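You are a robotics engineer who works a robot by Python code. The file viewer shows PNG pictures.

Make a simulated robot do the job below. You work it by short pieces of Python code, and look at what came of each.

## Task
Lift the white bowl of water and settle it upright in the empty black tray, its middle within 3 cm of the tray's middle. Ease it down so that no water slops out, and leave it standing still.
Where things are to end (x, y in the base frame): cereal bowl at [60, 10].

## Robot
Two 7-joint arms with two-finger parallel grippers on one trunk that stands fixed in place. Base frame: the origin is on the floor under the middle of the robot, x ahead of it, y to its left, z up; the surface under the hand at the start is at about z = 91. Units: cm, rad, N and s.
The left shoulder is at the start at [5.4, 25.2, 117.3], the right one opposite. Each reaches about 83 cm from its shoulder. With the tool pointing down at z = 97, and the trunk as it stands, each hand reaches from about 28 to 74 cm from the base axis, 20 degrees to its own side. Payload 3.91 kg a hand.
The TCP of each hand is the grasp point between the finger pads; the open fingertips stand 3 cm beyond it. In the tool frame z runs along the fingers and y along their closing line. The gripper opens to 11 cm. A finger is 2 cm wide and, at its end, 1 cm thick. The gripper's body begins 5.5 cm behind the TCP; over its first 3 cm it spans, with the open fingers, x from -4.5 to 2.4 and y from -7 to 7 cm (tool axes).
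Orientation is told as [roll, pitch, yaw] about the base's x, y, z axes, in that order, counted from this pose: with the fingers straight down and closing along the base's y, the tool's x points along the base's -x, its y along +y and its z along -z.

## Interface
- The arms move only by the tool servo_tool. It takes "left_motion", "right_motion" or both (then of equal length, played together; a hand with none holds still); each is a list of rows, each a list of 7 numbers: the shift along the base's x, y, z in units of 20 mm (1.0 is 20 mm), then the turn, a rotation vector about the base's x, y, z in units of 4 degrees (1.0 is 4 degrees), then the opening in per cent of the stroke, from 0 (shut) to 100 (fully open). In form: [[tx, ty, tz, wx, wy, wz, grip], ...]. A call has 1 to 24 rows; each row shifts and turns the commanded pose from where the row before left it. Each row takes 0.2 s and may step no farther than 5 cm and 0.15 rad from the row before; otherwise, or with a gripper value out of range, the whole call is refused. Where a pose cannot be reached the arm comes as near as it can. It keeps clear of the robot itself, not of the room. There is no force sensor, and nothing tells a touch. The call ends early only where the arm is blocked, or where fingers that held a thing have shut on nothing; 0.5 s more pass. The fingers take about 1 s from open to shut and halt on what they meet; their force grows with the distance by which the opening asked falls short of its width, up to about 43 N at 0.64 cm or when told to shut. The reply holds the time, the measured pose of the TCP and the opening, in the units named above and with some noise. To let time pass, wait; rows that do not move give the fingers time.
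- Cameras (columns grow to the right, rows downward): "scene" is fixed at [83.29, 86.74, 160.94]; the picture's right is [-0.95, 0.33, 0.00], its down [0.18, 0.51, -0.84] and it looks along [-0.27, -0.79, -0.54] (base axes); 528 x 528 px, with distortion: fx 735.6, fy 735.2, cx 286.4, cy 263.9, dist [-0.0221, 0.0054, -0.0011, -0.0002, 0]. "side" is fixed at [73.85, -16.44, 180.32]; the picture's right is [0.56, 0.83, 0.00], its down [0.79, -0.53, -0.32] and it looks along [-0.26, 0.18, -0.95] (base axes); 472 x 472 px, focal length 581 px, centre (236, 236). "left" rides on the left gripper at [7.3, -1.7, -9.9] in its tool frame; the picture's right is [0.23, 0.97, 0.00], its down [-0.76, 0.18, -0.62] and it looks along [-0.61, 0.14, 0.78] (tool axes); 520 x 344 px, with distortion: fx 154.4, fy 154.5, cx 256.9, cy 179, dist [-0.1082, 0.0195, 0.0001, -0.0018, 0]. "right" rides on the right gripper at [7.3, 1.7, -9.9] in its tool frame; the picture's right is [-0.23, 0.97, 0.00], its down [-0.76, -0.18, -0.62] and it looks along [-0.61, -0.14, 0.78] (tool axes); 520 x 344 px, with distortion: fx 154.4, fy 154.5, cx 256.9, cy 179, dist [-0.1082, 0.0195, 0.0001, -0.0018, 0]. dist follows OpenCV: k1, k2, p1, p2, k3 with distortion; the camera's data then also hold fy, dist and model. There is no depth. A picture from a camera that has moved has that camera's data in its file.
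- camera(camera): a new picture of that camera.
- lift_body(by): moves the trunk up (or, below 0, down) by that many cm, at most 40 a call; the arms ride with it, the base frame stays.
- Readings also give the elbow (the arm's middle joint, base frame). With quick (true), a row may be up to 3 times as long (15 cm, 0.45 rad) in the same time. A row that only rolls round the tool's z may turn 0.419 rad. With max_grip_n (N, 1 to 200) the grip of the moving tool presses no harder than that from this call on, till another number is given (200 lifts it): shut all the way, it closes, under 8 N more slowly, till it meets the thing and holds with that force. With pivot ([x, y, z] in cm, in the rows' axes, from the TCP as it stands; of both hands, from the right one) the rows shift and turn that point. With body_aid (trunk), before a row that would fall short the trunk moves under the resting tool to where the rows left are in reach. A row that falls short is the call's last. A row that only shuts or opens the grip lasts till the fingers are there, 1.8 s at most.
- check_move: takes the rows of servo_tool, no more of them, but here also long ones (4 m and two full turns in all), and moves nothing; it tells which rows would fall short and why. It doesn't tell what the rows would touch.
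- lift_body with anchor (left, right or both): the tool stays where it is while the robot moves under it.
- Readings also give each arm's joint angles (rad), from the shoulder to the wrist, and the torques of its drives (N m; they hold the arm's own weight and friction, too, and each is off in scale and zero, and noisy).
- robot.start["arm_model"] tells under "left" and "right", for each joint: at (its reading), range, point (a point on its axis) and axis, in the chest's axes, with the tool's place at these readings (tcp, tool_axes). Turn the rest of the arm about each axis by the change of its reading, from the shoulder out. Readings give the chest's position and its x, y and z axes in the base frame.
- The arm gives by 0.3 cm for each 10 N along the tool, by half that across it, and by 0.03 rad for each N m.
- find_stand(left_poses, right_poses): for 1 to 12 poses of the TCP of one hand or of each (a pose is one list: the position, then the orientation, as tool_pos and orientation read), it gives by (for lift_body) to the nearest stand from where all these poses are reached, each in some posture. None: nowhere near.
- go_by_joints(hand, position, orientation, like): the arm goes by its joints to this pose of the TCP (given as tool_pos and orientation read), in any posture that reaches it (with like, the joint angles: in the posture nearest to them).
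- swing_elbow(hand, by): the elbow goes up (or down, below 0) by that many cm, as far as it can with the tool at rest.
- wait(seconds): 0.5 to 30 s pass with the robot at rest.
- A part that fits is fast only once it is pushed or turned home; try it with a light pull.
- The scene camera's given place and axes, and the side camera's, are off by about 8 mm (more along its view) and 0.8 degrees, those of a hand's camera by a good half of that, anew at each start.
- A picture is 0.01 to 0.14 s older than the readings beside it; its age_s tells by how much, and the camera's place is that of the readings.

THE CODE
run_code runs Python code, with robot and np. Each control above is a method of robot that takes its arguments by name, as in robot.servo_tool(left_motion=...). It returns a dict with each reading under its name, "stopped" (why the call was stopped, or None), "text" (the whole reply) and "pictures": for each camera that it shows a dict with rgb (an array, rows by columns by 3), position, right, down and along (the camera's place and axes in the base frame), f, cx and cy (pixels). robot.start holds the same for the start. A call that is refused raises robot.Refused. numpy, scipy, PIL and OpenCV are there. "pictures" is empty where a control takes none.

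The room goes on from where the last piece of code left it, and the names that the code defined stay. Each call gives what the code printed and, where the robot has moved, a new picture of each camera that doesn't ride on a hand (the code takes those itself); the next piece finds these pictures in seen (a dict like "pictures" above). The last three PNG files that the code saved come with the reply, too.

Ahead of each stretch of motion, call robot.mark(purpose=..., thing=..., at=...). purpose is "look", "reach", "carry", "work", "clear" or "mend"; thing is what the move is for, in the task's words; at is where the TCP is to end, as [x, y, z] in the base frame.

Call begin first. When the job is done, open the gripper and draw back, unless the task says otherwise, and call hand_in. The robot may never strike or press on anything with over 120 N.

Request:
begin()

```text
The code runs in /workdir/runs/start0.
clock: 0.0
left_tool_pos: [34.17, 13.1, 113.23]
left_orientation: [0.002, -0.001, 0.0]
left_gripper_width: 11.0
left_joint angles: [2.129, 0.623, -1.218, 2.192, 1.944, -1.847, 1.644]
left_joint torques: [18.01, 0.08, 5.29, -2.24, 0.04, 0.07, 0.01]
left_elbow: [33.5, 42.5, 122.58]
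right_tool_pos: [53.79, -25.52, 115.6]
right_orientation: [0.001, -0.001, 0.001]
right_gripper_width: 11.01
right_joint angles: [2.084, 0.677, -1.206, 1.477, -1.52, 2.011, -2.314]
right_joint torques: [19.23, -0.74, 7.76, -1.89, 0.29, -0.28, -0.08]
right_elbow: [32.63, -44.2, 121.17]
trunk travel left (down, up): [-43.3, 8.1]
chest position: [3.51, -0.02, 117.98]
chest axes: [[0.9204, 0.0, -0.391], [0.0, 1.0, 0.0], [0.391, 0.0, 0.9204]]
at 0 s; pictures: scene, side
```

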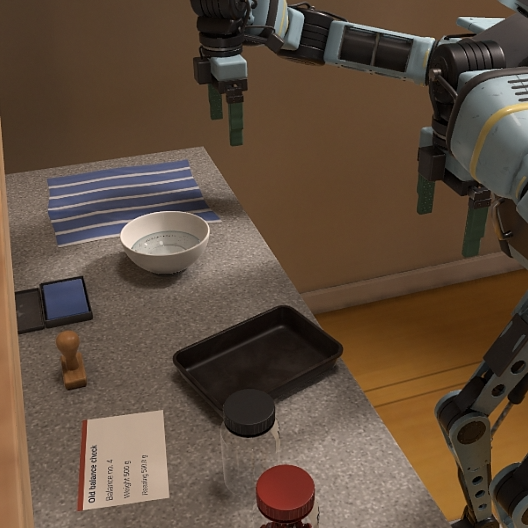

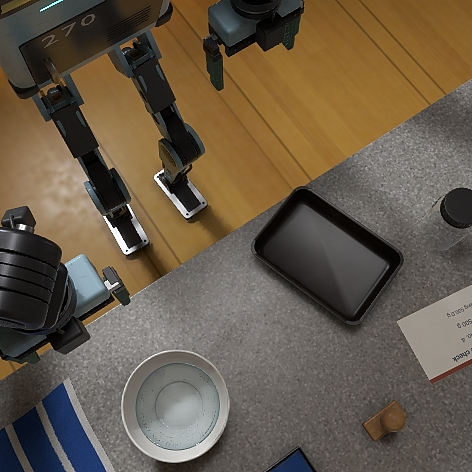

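```python
import cv2, json
from PIL import Image
st=robot.start
print({k:(type(v)) for k,v in st.items()})
print(st['arm_model'])
P={}
for c in ['scene','side','left','right']:
    r=robot.camera(camera=c)
    P[c]=r['pictures'][c]
    print(c,{k:v for k,v in P[c].items() if k!='rgb'})
def save(img,name,box=None,s=2):
    im=Image.fromarray(img)
    if box: im=im.crop(box)
    im=im.resize((int(im.width*s),int(im.height*s)),Image.BICUBIC); im.save(name)
save(P['scene']['rgb'],'scene.png')
save(P['side']['rgb'],'side.png')
save(P['right']['rgb'],'right.png')
```

```text
{'stopped': <class 'NoneType'>, 'text': <class 'str'>, 'clock': <class 'float'>, 'left_tool_pos': <class 'list'>, 'left_orientation': <class 'list'>, 'left_gripper_width': <class 'float'>, 'left_joint angles': <class 'list'>, 'left_joint torques': <class 'list'>, 'left_elbow': <class 'list'>, 'right_tool_pos': <class 'list'>, 'right_orientation': <class 'list'>, 'right_gripper_width': <class 'float'>, 'right_joint angles': <class 'list'>, 'right_joint torques': <class 'list'>, 'right_elbow': <class 'list'>, 'trunk travel left (down, up)': <class 'list'>, 'chest position': <class 'list'>, 'chest axes': <class 'list'>, 'pictures': <class 'dict'>, 'arm_model': <class 'dict'>}
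{'left': {'at': [2.12948, 0.62396, -1.21841, 2.19178, 1.94465, -1.84708, 1.6441], 'range': [[-1.15192, 2.96706], [-0.40143, 2.56563], [-2.56563, 2.56563], [0.03491, 2.51327], [-2.86234, 2.86234], [-2.00713, 2.00713], [-3.00197, 3.00197]], 'point': [[2.0, 18.2, 0.0], [2.0, 25.2, 0.0], [8.87, 31.03, 4.29], [25.75, 42.36, 16.06], [26.24, 33.02, 20.34], [22.67, 12.98, 25.02], [24.82, 12.98, 19.95]], 'axis': [[0.0, -1.0, 0.0], [-0.53, 0.0, 0.848], [-0.6882, -0.5842, -0.4301], [0.6684, -0.2801, -0.689], [0.171, 0.9594, -0.2241], [-0.918, 0.0725, -0.39], [-0.391, 0.0003, 0.9204]], 'slides': [False, False, False, False, False, False, False], 'tcp': [30.1, 12.97, 7.53], 'tool_axes': [[-0.9204, -0.0008, -0.391], [-0.0006, 1.0, -0.0006], [0.391, -0.0003, -0.9204]]}, 'right': {'at': [2.0834, 0.67719, -1.20637, 1.47672, -1.51966, 2.00992, -2.31483], 'range': [[-1.15192, 2.96706], [-0.40143, 2.56563], [-2.56563, 2.56563], [0.03491, 2.51327], [-2.86234, 2.86234], [-2.00713, 2.00713], [-3.00197, 3.00197]], 'point': [[2.0, -18.2, 0.0], [2.0, -25.2, 0.0], [8.78, -31.46, 3.82], [25.61, -43.87, 14.51], [31.45, -39.4, 21.69], [39.76, -25.49, 34.87], [41.91, -25.49, 29.81]], 'axis': [[0.0, -1.0, 0.0], [0.4904, 0.0, -0.8715], [0.6791, -0.6267, 0.3822], [-0.6529, -0.2778, 0.7047], [0.3978, 0.6659, 0.6311], [-0.6771, 0.6772, -0.2878], [0.3912, 0.0, -0.9203]], 'slides': [False, False, False, False, False, False, False], 'tcp': [47.2, -25.49, 17.39], 'tool_axes': [[-0.9203, 0.0, -0.3912], [0.0, 1.0, 0.0], [0.3912, 0.0, -0.9203]]}}
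scene {'position': array([ 83.29,  86.74, 160.94]), 'right': array([-0.9451,  0.3269,  0.    ]), 'down': array([ 0.1771,  0.512 , -0.8405]), 'along': array([-0.2748, -0.7943, -0.5418]), 'f': 735.6, 'cx': 286.4, 'cy': 263.9, 'fy': 735.2, 'dist': array([-0.0221,  0.0054, -0.0011, -0.0002,  0.    ]), 'model': 'radial', 'age_s': 0.073}
side {'position': array([ 73.85, -16.44, 180.32]), 'right': array([0.5591, 0.8291, 0.    ]), 'down': array([ 0.7859, -0.53  , -0.3187]), 'along': array([-0.2642,  0.1782, -0.9479]), 'f': 580.8, 'cx': 236.0, 'cy': 236.0, 'age_s': 0.075}
left {'position': array([ 26.77,  11.27, 123.2 ]), 'right': array([-0.2278,  0.9737, -0.001 ]), 'down': array([0.7615, 0.1788, 0.623 ]), 'along': array([ 0.6069,  0.1412, -0.7821]), 'f': 154.4, 'cx': 256.9, 'cy': 179.0, 'fy': 154.5, 'dist': array([-1.082e-01,  1.950e-02,  1.000e-04, -1.800e-03,  0.000e+00]), 'model': 'radial', 'age_s': 0.095}
right {'position': array([ 46.41, -23.68, 125.41]), 'right': array([2.280e-01, 9.736e-01, 3.000e-04]), 'down': array([ 0.7628, -0.1788,  0.6214]), 'along': array([ 0.6051, -0.1416, -0.7835]), 'f': 154.4, 'cx': 256.9, 'cy': 179.0, 'fy': 154.5, 'dist': array([-1.082e-01,  1.950e-02,  1.000e-04, -1.800e-03,  0.000e+00]), 'model': 'radial', 'age_s': 0.071}
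at 0 s; pictures: scene.png, side.png, right.png
```

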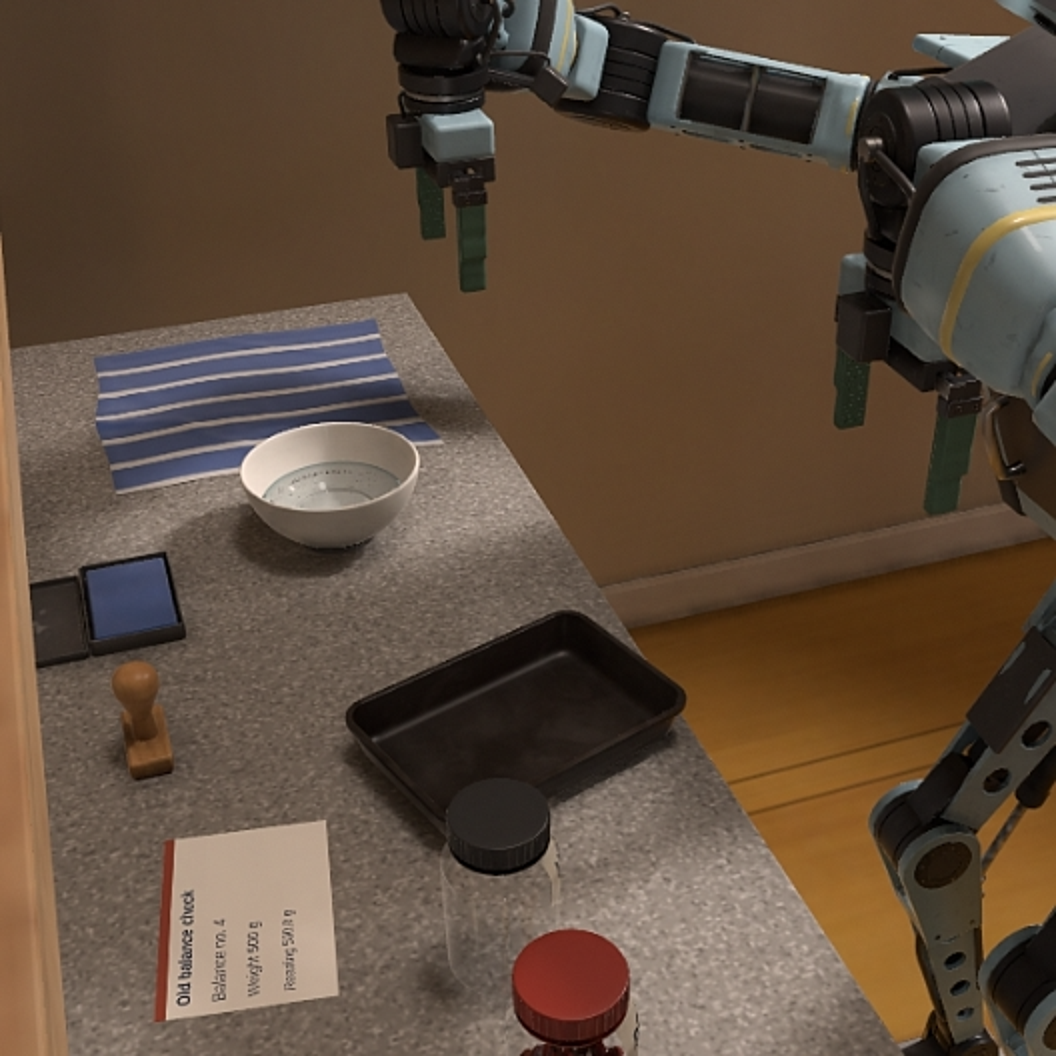

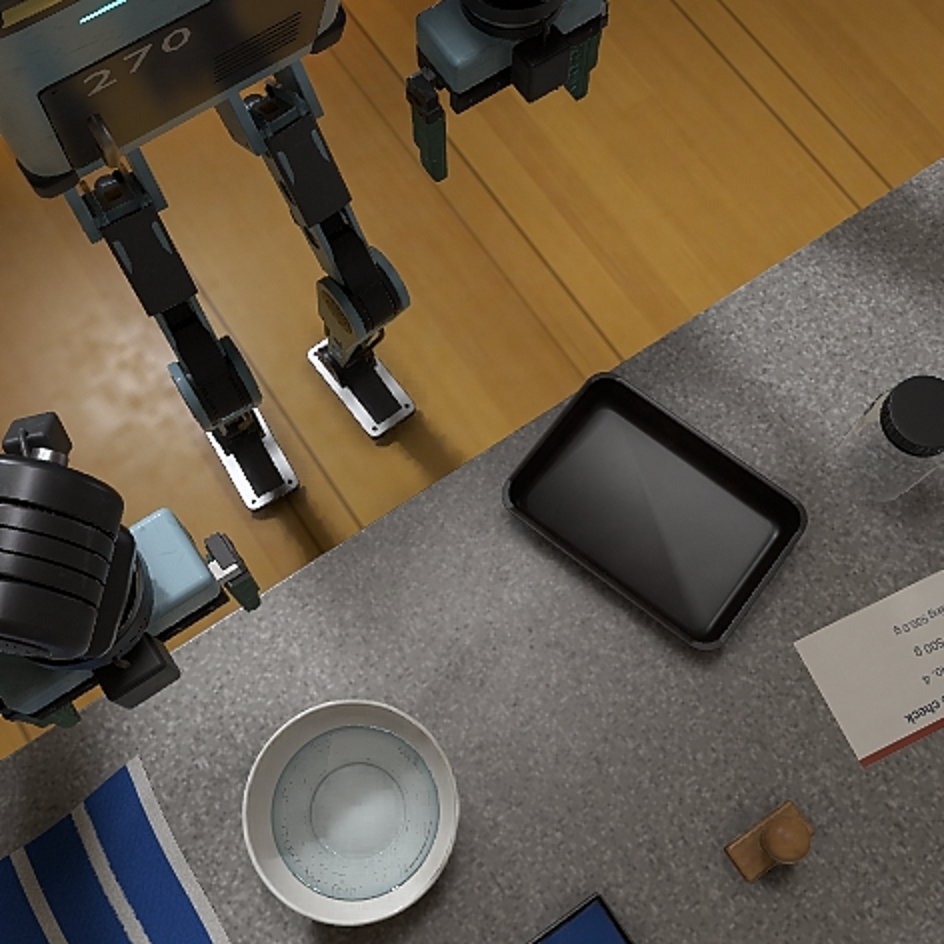

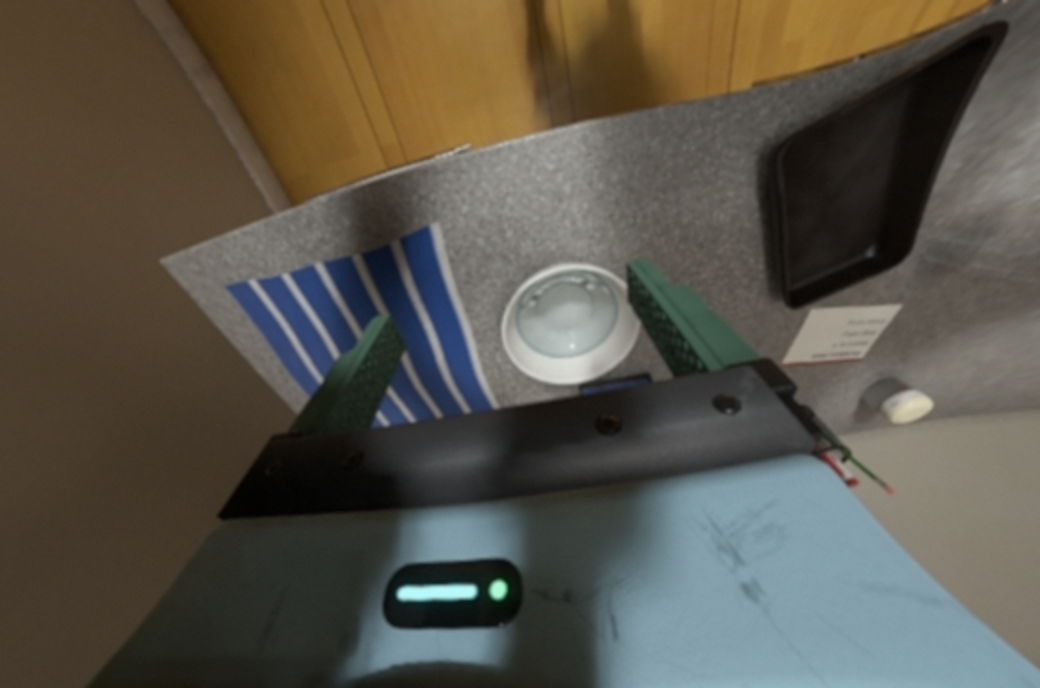

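```python
save(P['scene']['rgb'],'a.png',(110,195,220,285),9)
save(P['side']['rgb'],'b.png',(110,340,240,472),7)
save(P['left']['rgb'],'c.png')
def ray(p,uv):
    uv=np.array(uv,float).reshape(-1,1,2)
    K=np.array([[p['f'],0,p['cx']],[0,p.get('fy',p['f']),p['cy']],[0,0,1]])
    d=np.array(p.get('dist',np.zeros(5)),float)
    n=cv2.undistortPointsIter(uv,K,d,None,None,(3,100,1e-9)).reshape(-1,2)
    v=n[:,:1]*p['right']+n[:,1:]*p['down']+p['along']
    return v/np.linalg.norm(v,axis=1,keepdims=True)
def proj(p,X):
    X=np.array(X,float).reshape(-1,3)-p['position']
    c=np.stack([X@p['right'],X@p['down'],X@p['along']],1)
    K=np.array([[p['f'],0,p['cx']],[0,p.get('fy',p['f']),p['cy']],[0,0,1]])
    d=np.array(p.get('dist',np.zeros(5)),float)
    return cv2.projectPoints(c,np.zeros(3),np.zeros(3),K,d)[0].reshape(-1,2)
def onz(p,uv,z):
    v=ray(p,uv); t=(z-p['position'][2])/v[:,2]
    return p['position']+v*t[:,None]
def tri(obs):
    A=np.zeros((3,3));b=np.zeros(3)
    for p,uv in obs:
        v=ray(p,uv)[0];M=np.eye(3)-np.outer(v,v);A+=M;b+=M@p['position']
    X=np.linalg.solve(A,b)
    return X,[np.round(proj(p,X)[0]-uv,1) for p,uv in obs]
print(tri([(P['scene'],(165,234.5)),(P['side'],(175.5,406)),(P['right'],(286,161))]))
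```

```text
(array([ 66.50442044, -21.74899102,  96.60728099]), [array([6.7, 3.4]), array([-1. ,  1.5]), array([-0.3,  5. ])])
at 0 s; pictures: a.png, b.png, c.png
```

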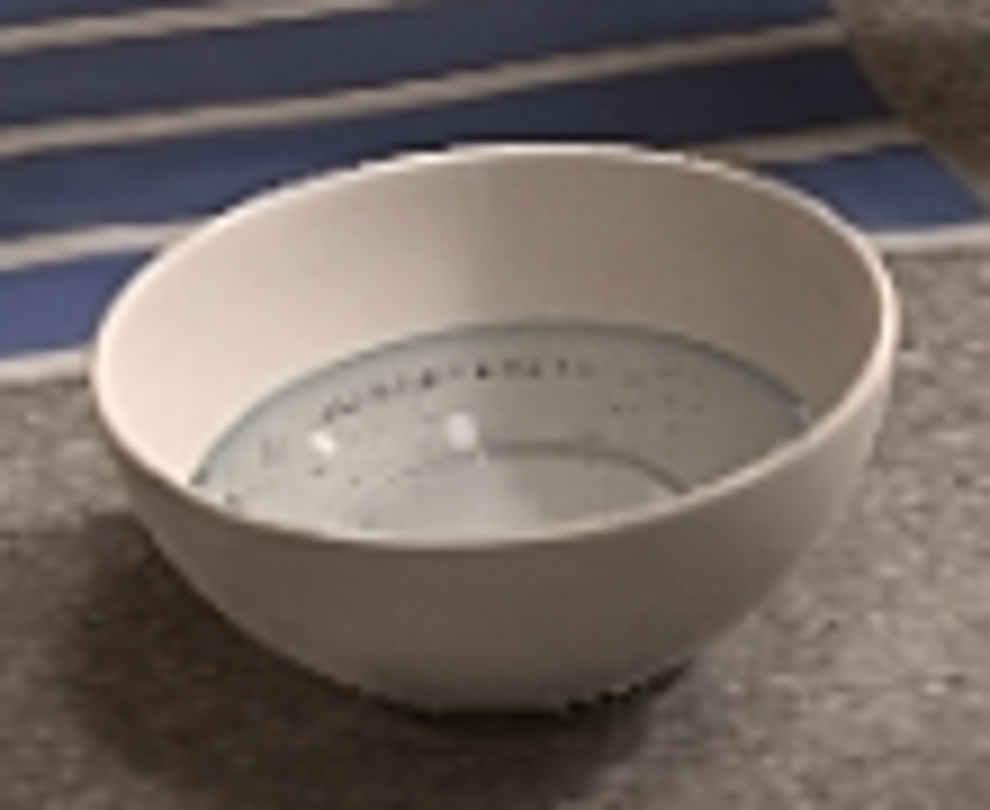

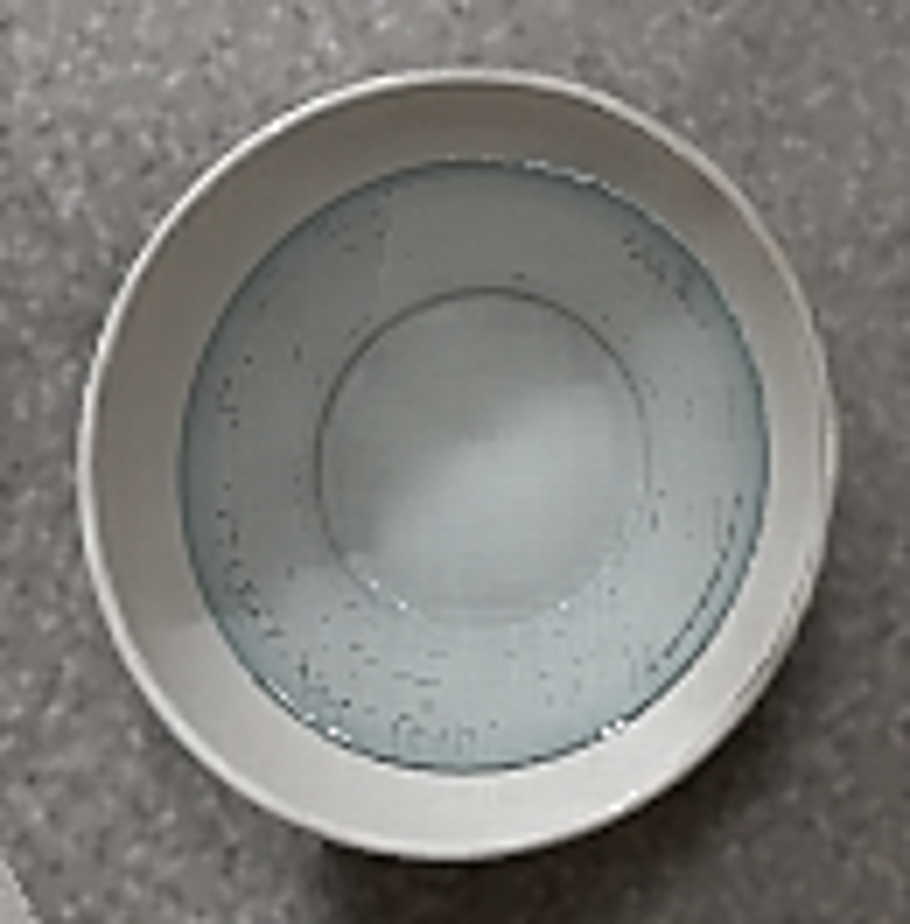

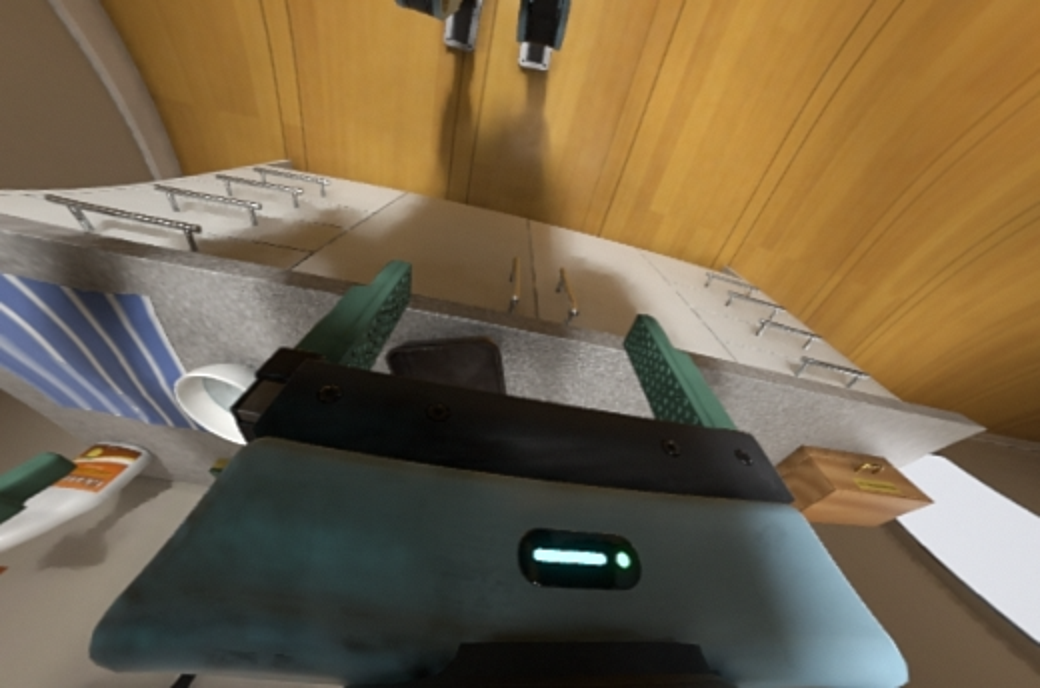

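```python
from scipy.optimize import least_squares
sc_rim=np.array([(92,370),(130,295),(220,220),(350,168),(530,143),(700,158),(820,212),(885,275),(897,325),(870,410),(780,478),(640,530),(470,551),(300,537),(170,492),(110,435)])/9+[110,195]
sd_rim=np.array([(78,470),(103,330),(170,210),(290,112),(450,68),(600,90),(720,175),(810,320),(838,450),(815,590),(740,720),(610,822),(450,860),(290,825),(160,705),(100,590)])/7+[110,340]
sd_wat=np.array([(180,470),(215,325),(320,205),(480,158),(620,192),(720,295),(770,460),(730,620),(610,735),(460,773),(330,735),(220,620)])/7+[110,340]
sc_wat=np.array([(190,482),(260,408),(380,350),(540,320),(680,338),(780,385),(812,420)])/9+[110,195]
sd_bot=np.array([(316,460),(370,335),(480,288),(600,335),(652,460),(600,578),(480,626),(370,583)])/7+[110,340]
def circ(pts):
    A=np.c_[2*pts[:,:2],np.ones(len(pts))];b=(pts[:,:2]**2).sum(1)
    s=np.linalg.lstsq(A,b,rcond=None)[0];r=np.sqrt(s[2]+s[0]**2+s[1]**2)
    return np.round([s[0],s[1],r,np.std(np.linalg.norm(pts[:,:2]-s[:2],axis=1))],2)
for z in [95,96,97,98,99]:
    print(z,circ(onz(P['scene'],sc_rim,z)),circ(onz(P['side'],sd_rim,z)))
for z in [92,93,94,95]:
    print(z,circ(onz(P['scene'],sc_wat,z)),circ(onz(P['side'],sd_wat,z)),circ(onz(P['side'],sd_bot,z)))
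save(P['scene']['rgb'],'a.png',(160,290,360,430),5)
save(P['side']['rgb'],'b.png',(240,175,415,340),6)
save(P['right']['rgb'],'c.png',(230,110,350,210),8)
```

```text
95 [ 66.75 -26.61   7.91   0.09] [ 66.1  -21.52   7.65   0.07]
96 [ 67.   -24.89   7.79   0.09] [ 66.19 -21.46   7.56   0.07]
97 [ 67.25 -23.17   7.67   0.09] [ 66.28 -21.4    7.47   0.07]
98 [ 67.51 -21.45   7.55   0.09] [ 66.37 -21.34   7.38   0.07]
99 [ 67.76 -19.73   7.43   0.09] [ 6.646e+01 -2.128e+01  7.290e+00  6.000e-02]
92 [ 66.91 -26.11   6.27   0.08] [ 6.614e+01 -2.147e+01  6.160e+00  5.000e-02] [ 6.619e+01 -2.130e+01  3.440e+00  5.000e-02]
93 [ 67.14 -24.47   6.18   0.08] [ 6.622e+01 -2.141e+01  6.090e+00  5.000e-02] [ 6.628e+01 -2.124e+01  3.410e+00  5.000e-02]
94 [ 67.38 -22.84   6.09   0.08] [ 6.631e+01 -2.136e+01  6.020e+00  5.000e-02] [ 6.637e+01 -2.119e+01  3.370e+00  5.000e-02]
95 [ 67.62 -21.2    6.     0.08] [ 6.64e+01 -2.13e+01  5.95e+00  5.00e-02] [ 6.645e+01 -2.113e+01  3.330e+00  5.000e-02]
at 0 s; pictures: a.png, b.png, c.png
```

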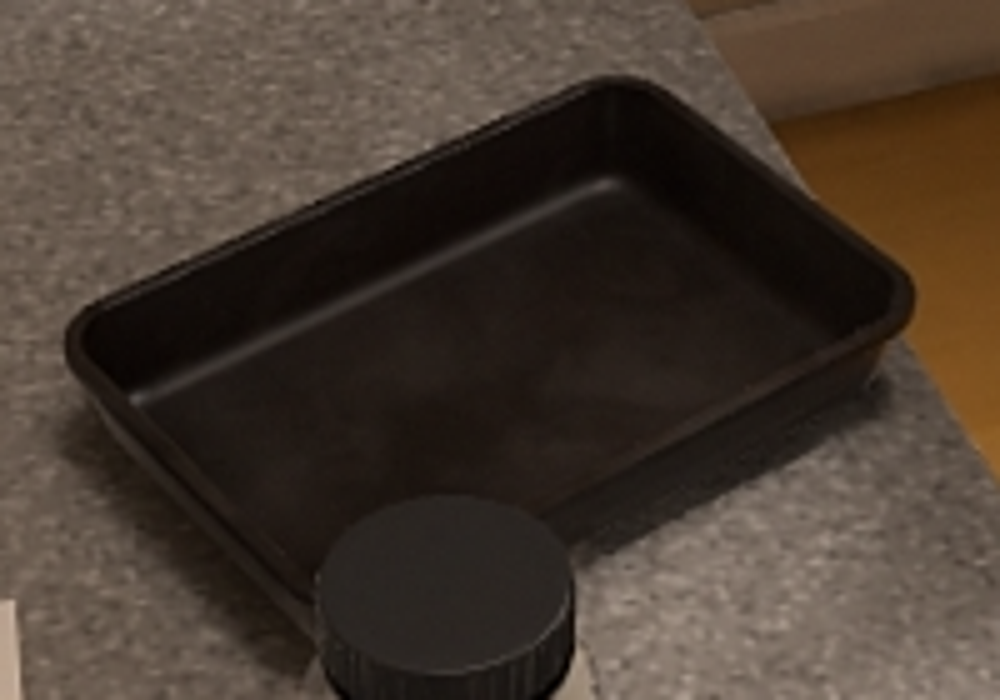

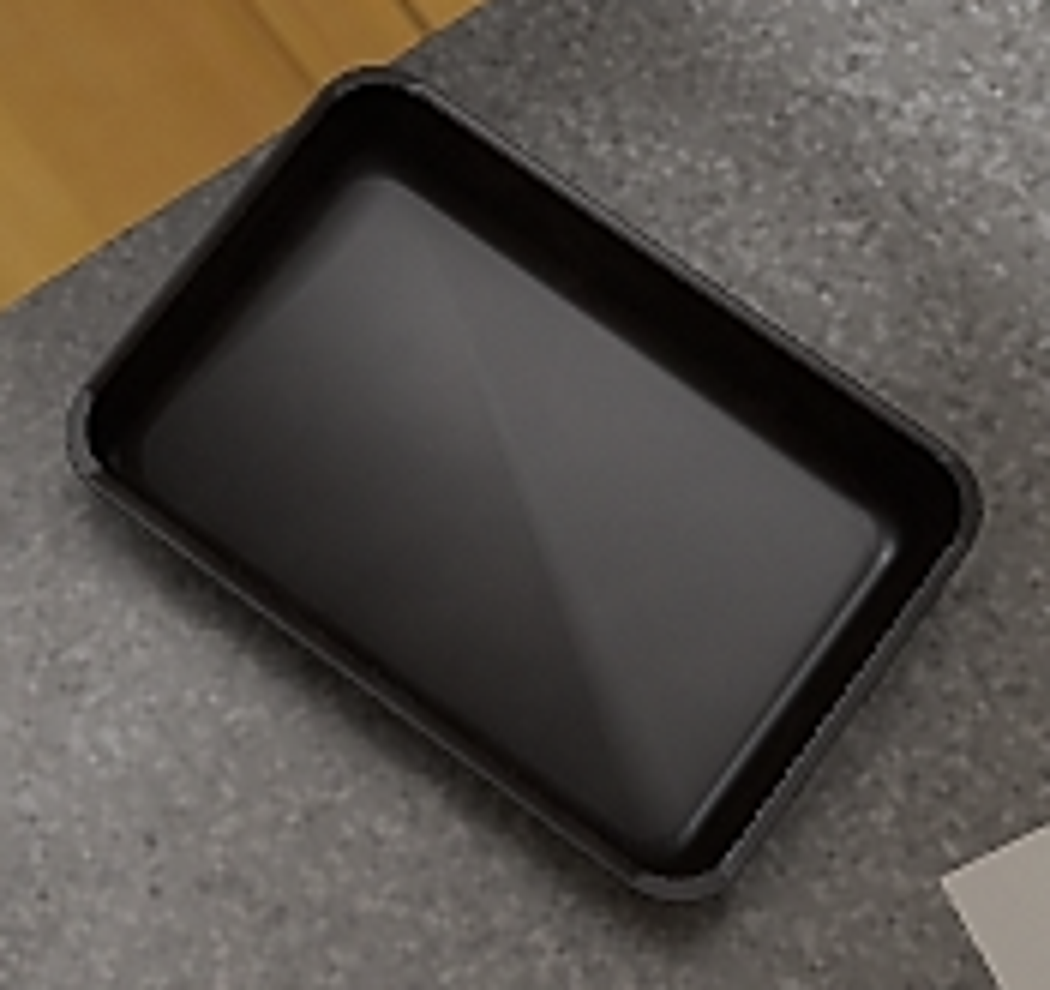

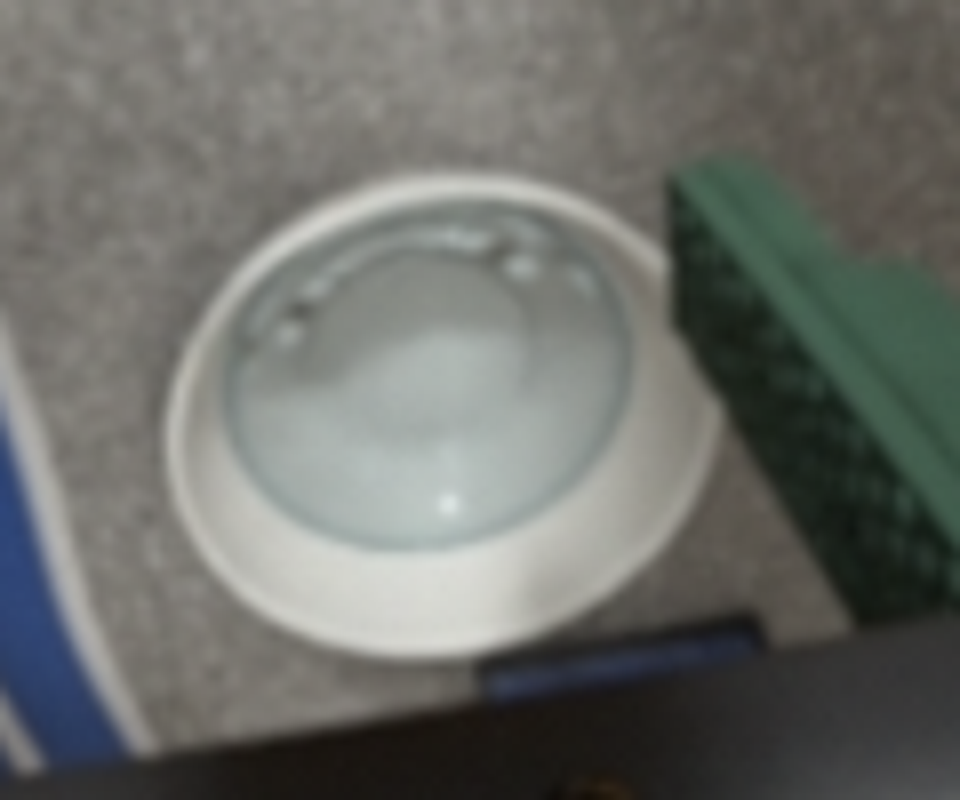

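```python
np.set_printoptions(suppress=True,precision=2)
rt_rim=np.array([(165,440),(185,345),(250,255),(340,197),(450,172),(560,192),(650,255),(718,430),(680,515),(600,590),(500,645),(410,660),(290,635),(200,550)])/8+[230,110]
rt_wat=np.array([(223,390),(255,478),(320,530),(410,551),(510,525),(590,460),(632,360),(600,265)])/8+[230,110]
for z in [95,96,97,98,99]:
    print(z,circ(onz(P['right'],rt_rim,z)))
for z in [92,93,94,95]:
    print(z,circ(onz(P['right'],rt_wat,z)))
# tray rounded corners outer
sd_tr=np.array([(368,65),(66,440),(680,902),(985,512)])/6+[240,175]
sc_tr=np.array([(914,305),(622,74),(66,340)])/5+[160,290]
for i in range(3): print(tri([(P['scene'],sc_tr[i]),(P['side'],sd_tr[i])]))
for z in [93,94,95]:
    q=onz(P['side'],sd_tr,z);print(z,q,q.mean(0))
# table features
feat={'card1':((326/2,820/2),(795/2,641/2),(811/2,307/2)),'card2':((165/2,840/2),(863/2,767/2),(783/2,364/2)),'towel':((442/2,442/2),(137/2,756/2),(440/2,223/2))}
for k,v in feat.items():
    print(k,tri([(P['scene'],v[0]),(P['side'],v[1])]),onz(P['scene'],v[0],91),onz(P['side'],v[1],91),onz(P['right'],v[2],91))
# fingertips
for c in ['scene','side']:
    im=cv2.resize(P[c]['rgb'],None,fx=3,fy=3,interpolation=cv2.INTER_CUBIC)
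    for h in ['left','right']:
        t=np.array(st[h+'_tool_pos'])
        for sy in [-1,1]:
            pts=[t+[dx,sy*dy,-3] for dx,dy in [(-1,5.5),(1,5.5),(1,6.5),(-1,6.5)]]
            uv=proj(P[c],pts)
            print(c,h,sy,uv.mean(0))
            cv2.polylines(im,[np.int32(uv*3)],True,(255,0,0),1)
    Image.fromarray(im).save(c+'.png')
```

```text
95 [ 67.61 -21.84   8.32   0.18]
96 [ 66.92 -21.9    8.04   0.17]
97 [ 66.22 -21.96   7.77   0.16]
98 [ 65.52 -22.02   7.49   0.16]
99 [ 64.82 -22.08   7.22   0.15]
92 [ 67.36 -21.75   6.4    0.06]
93 [ 66.73 -21.81   6.2    0.05]
94 [ 66.1  -21.86   6.01   0.05]
95 [ 65.48 -21.92   5.82   0.05]
(array([49.05, 13.11, 94.34]), [array([ 2.2, -0.8]), array([0.9, 1.9])])
(array([53.35,  0.38, 94.71]), [array([ 2.4, -0.8]), array([1.1, 2.3])])
(array([71.76,  6.39, 93.94]), [array([ 3.9, -0.7]), array([1.9, 3.2])])
93 [[48.31 13.66 93.  ]
 [52.53  0.79 93.  ]
 [71.19  6.7  93.  ]
 [67.55 19.54 93.  ]] [59.89 10.17 93.  ]
94 [[48.6  13.31 94.  ]
 [52.78  0.59 94.  ]
 [71.22  6.43 94.  ]
 [67.62 19.13 94.  ]] [60.05  9.87 94.  ]
95 [[48.9  12.97 95.  ]
 [53.02  0.39 95.  ]
 [71.25  6.17 95.  ]
 [67.69 18.71 95.  ]] [60.21  9.56 95.  ]
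card1 (array([74.85, 13.25, 91.17]), [array([ 3.8, -0.7]), array([1.8, 2.8])]) [[75.33 13.05 91.  ]] [[74.35 13.35 91.  ]] [[73.62 12.39 91.  ]]
card2 (array([85.18, 11.55, 91.01]), [array([ 4.7, -0.5]), array([2.5, 3.5])]) [[85.78 11.45 91.  ]] [[84.58 11.57 91.  ]] [[83.9 11.4 91. ]]
towel (array([ 54.43, -32.9 ,  91.93]), [array([ 3.4, -0.9]), array([1.9, 4.1])]) [[ 54.75 -34.36  91.  ]] [[ 53.54 -33.03  91.  ]] [[ 53.12 -33.39  91.  ]]
scene left -1 [430.15 215.58]
scene left 1 [474.94 258.36]
scene right -1 [224.58 119.78]
scene right 1 [243.91 146.23]
side left -1 [216.91  83.34]
side left 1 [286.8  42.9]
side right -1 [ 29.8  356.09]
side right 1 [120.01 298.79]
at 0 s; pictures: scene.png, side.png
```

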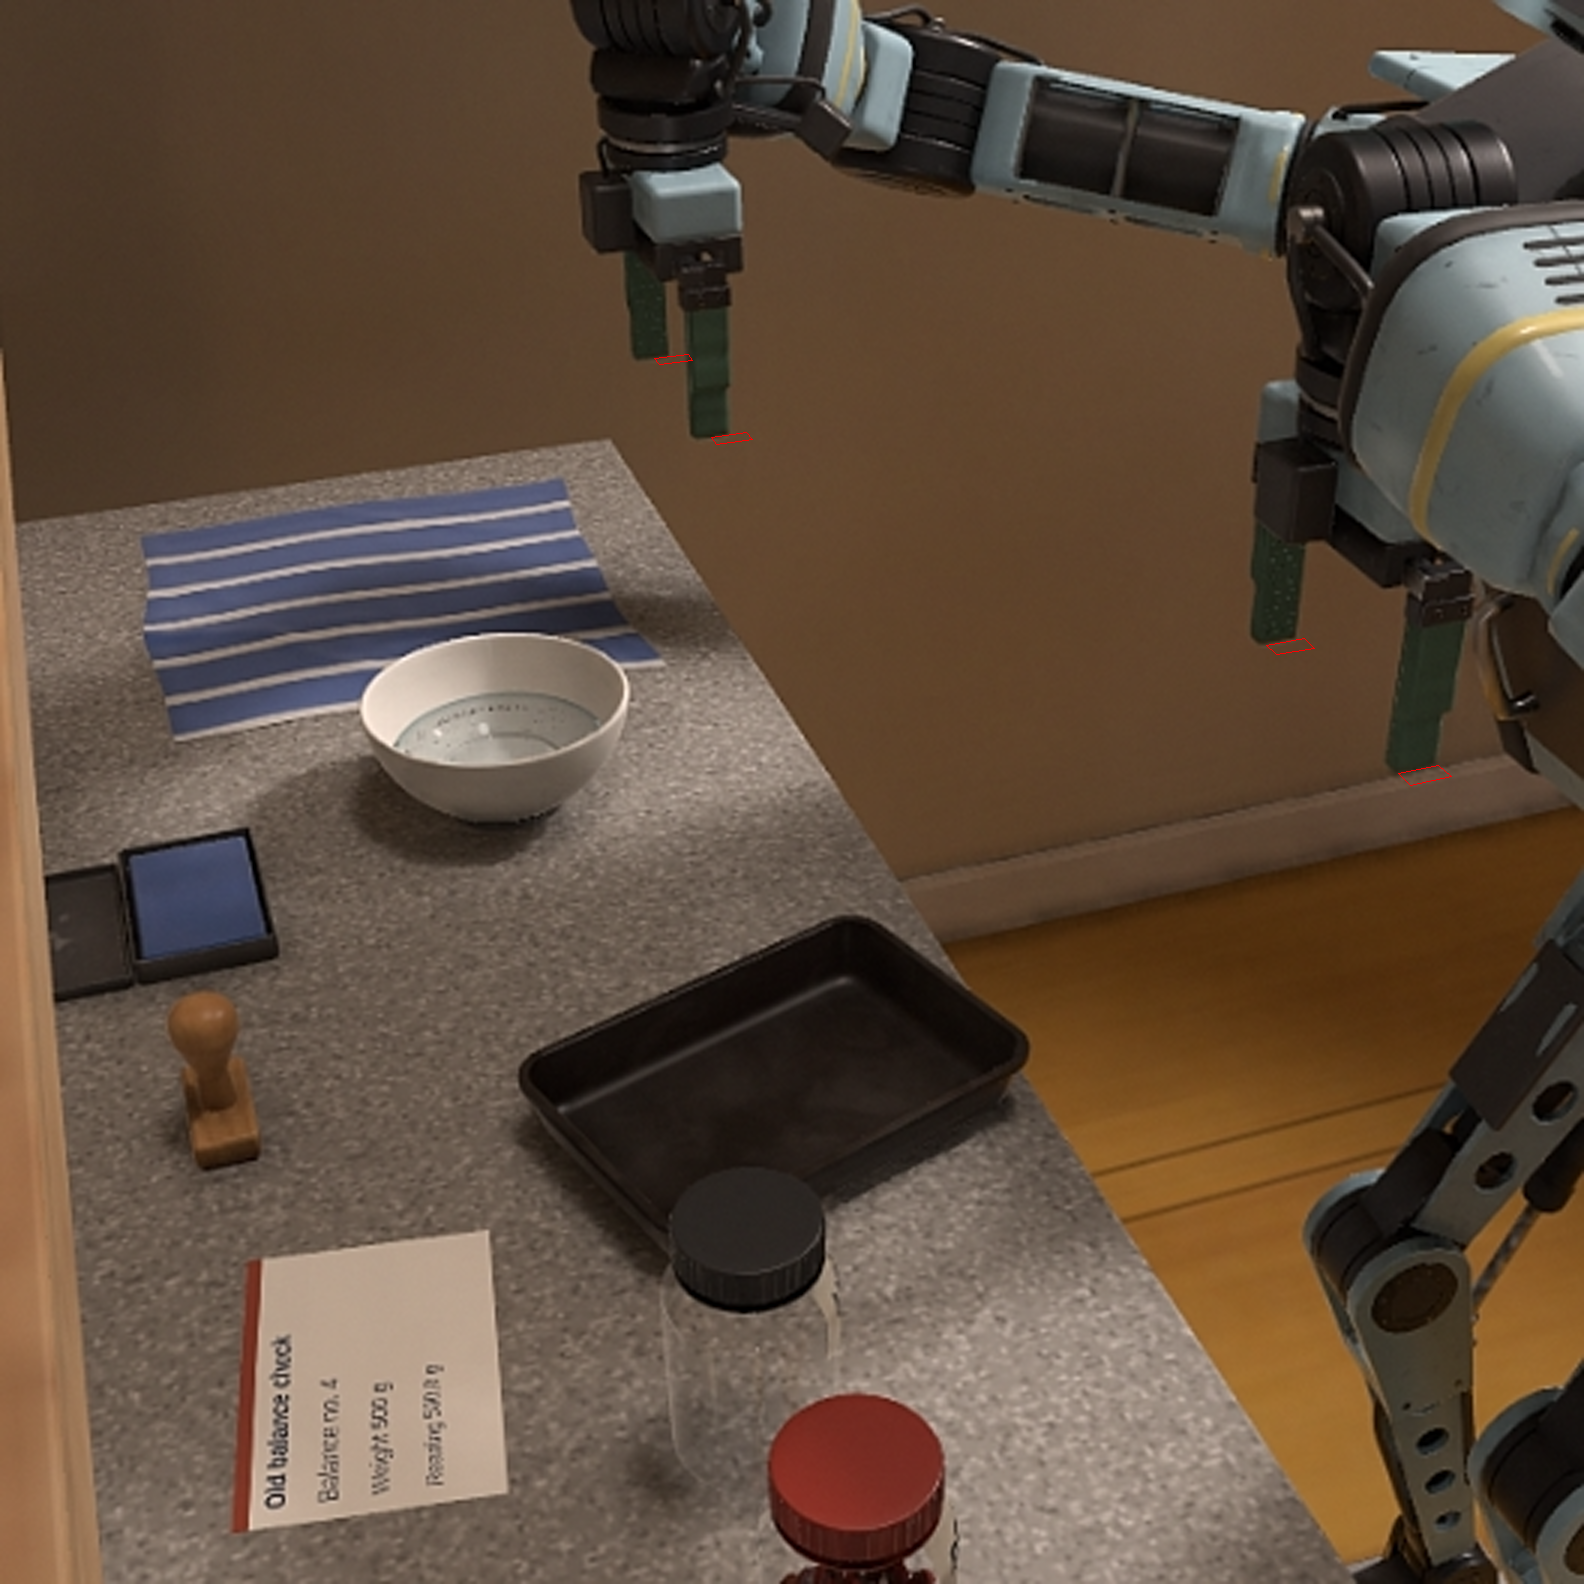

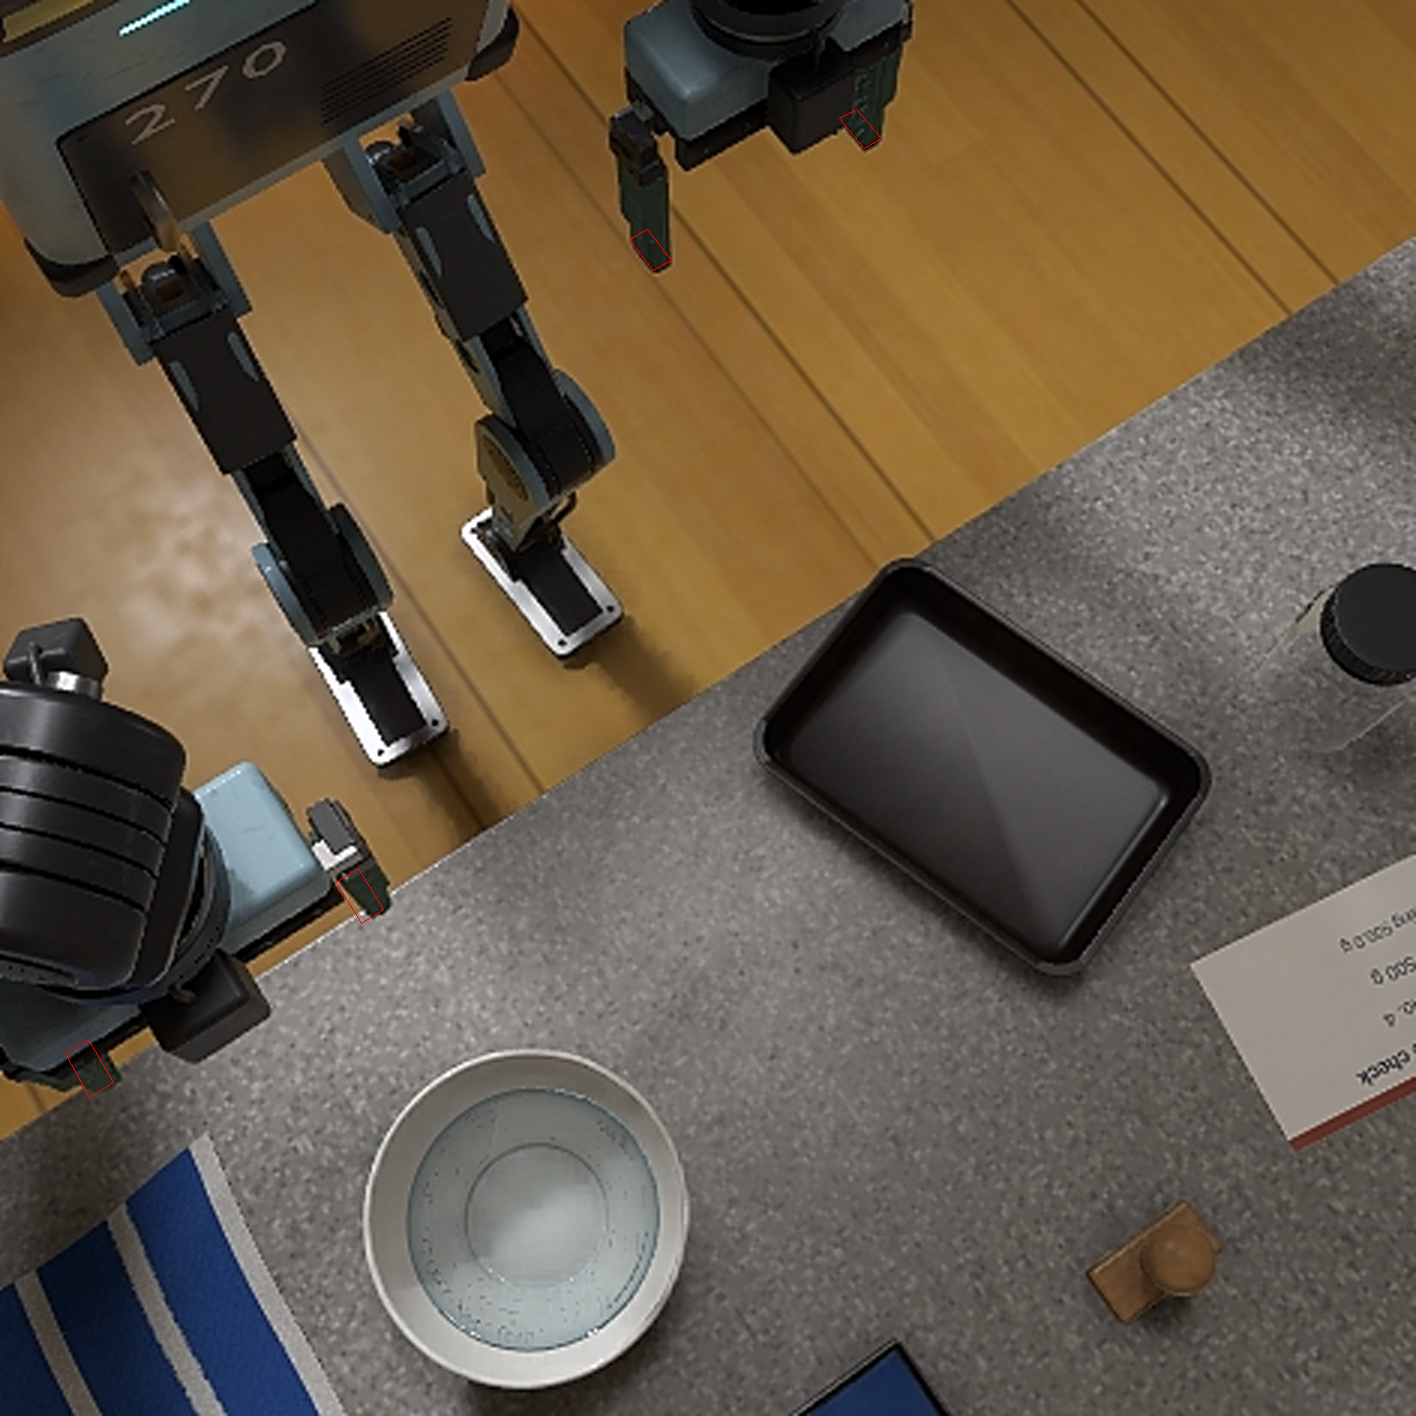

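```python
def avgpic(c,n=6):
    ps=[robot.camera(camera=c)['pictures'][c] for _ in range(n)]
    p=dict(ps[0]); p['rgb']=np.uint8(np.mean([q['rgb'] for q in ps],0)+0.5)
    for k in ['position','right','down','along']: p[k]=np.mean([q[k] for q in ps],0)
    return p
P={c:avgpic(c) for c in ['scene','side','right','left']}
def tiles(items,name,h=12,s=12,ncol=4,gamma=0.7):
    ims=[]
    for p,(u,v) in items:
        img=np.pad(p['rgb'],((h,h),(h,h),(0,0)))
        t=img[v:v+2*h,u:u+2*h]
        t=np.uint8(255*(t/255.)**gamma)
        t=cv2.resize(t,None,fx=s,fy=s,interpolation=cv2.INTER_CUBIC)
        cv2.drawMarker(t,(h*s,h*s),(255,0,0),cv2.MARKER_CROSS,10,1)
        cv2.putText(t,f'{u},{v}',(3,14),0,0.5,(255,255,0),1)
        t[-1]=255;t[:,-1]=255
        ims.append(t)
    while len(ims)%ncol: ims.append(ims[0]*0)
    Image.fromarray(np.vstack([np.hstack(ims[i:i+ncol]) for i in range(0,len(ims),ncol)])).save(name)
tiles([(P['scene'],u) for u in [(217,118),(237,144),(425,212),(471,255),(163,410),(82,420),(204,147),(221,221),(58,246),(83,276),(169,497),(77,510)]],'a.png')
tiles([(P['side'],u) for u in [(218,86),(289,46),(34,360),(125,302),(397,321),(432,383),(68,378),(298,447)]],'b.png')
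tiles([(P['right'],u) for u in [(405,154),(392,182),(80,131),(220,112),(113,143),(451,152),(434,181),(325,187),(319,132),(193,158),(500,12),(396,153)]],'c.png')
rs=[robot.camera(camera='left') for _ in range(8)]
print(rs[0].keys())
```

```text
dict_keys(['stopped', 'text', 'taken', 'pictures'])
at 0 s; pictures: a.png, b.png, c.png
```

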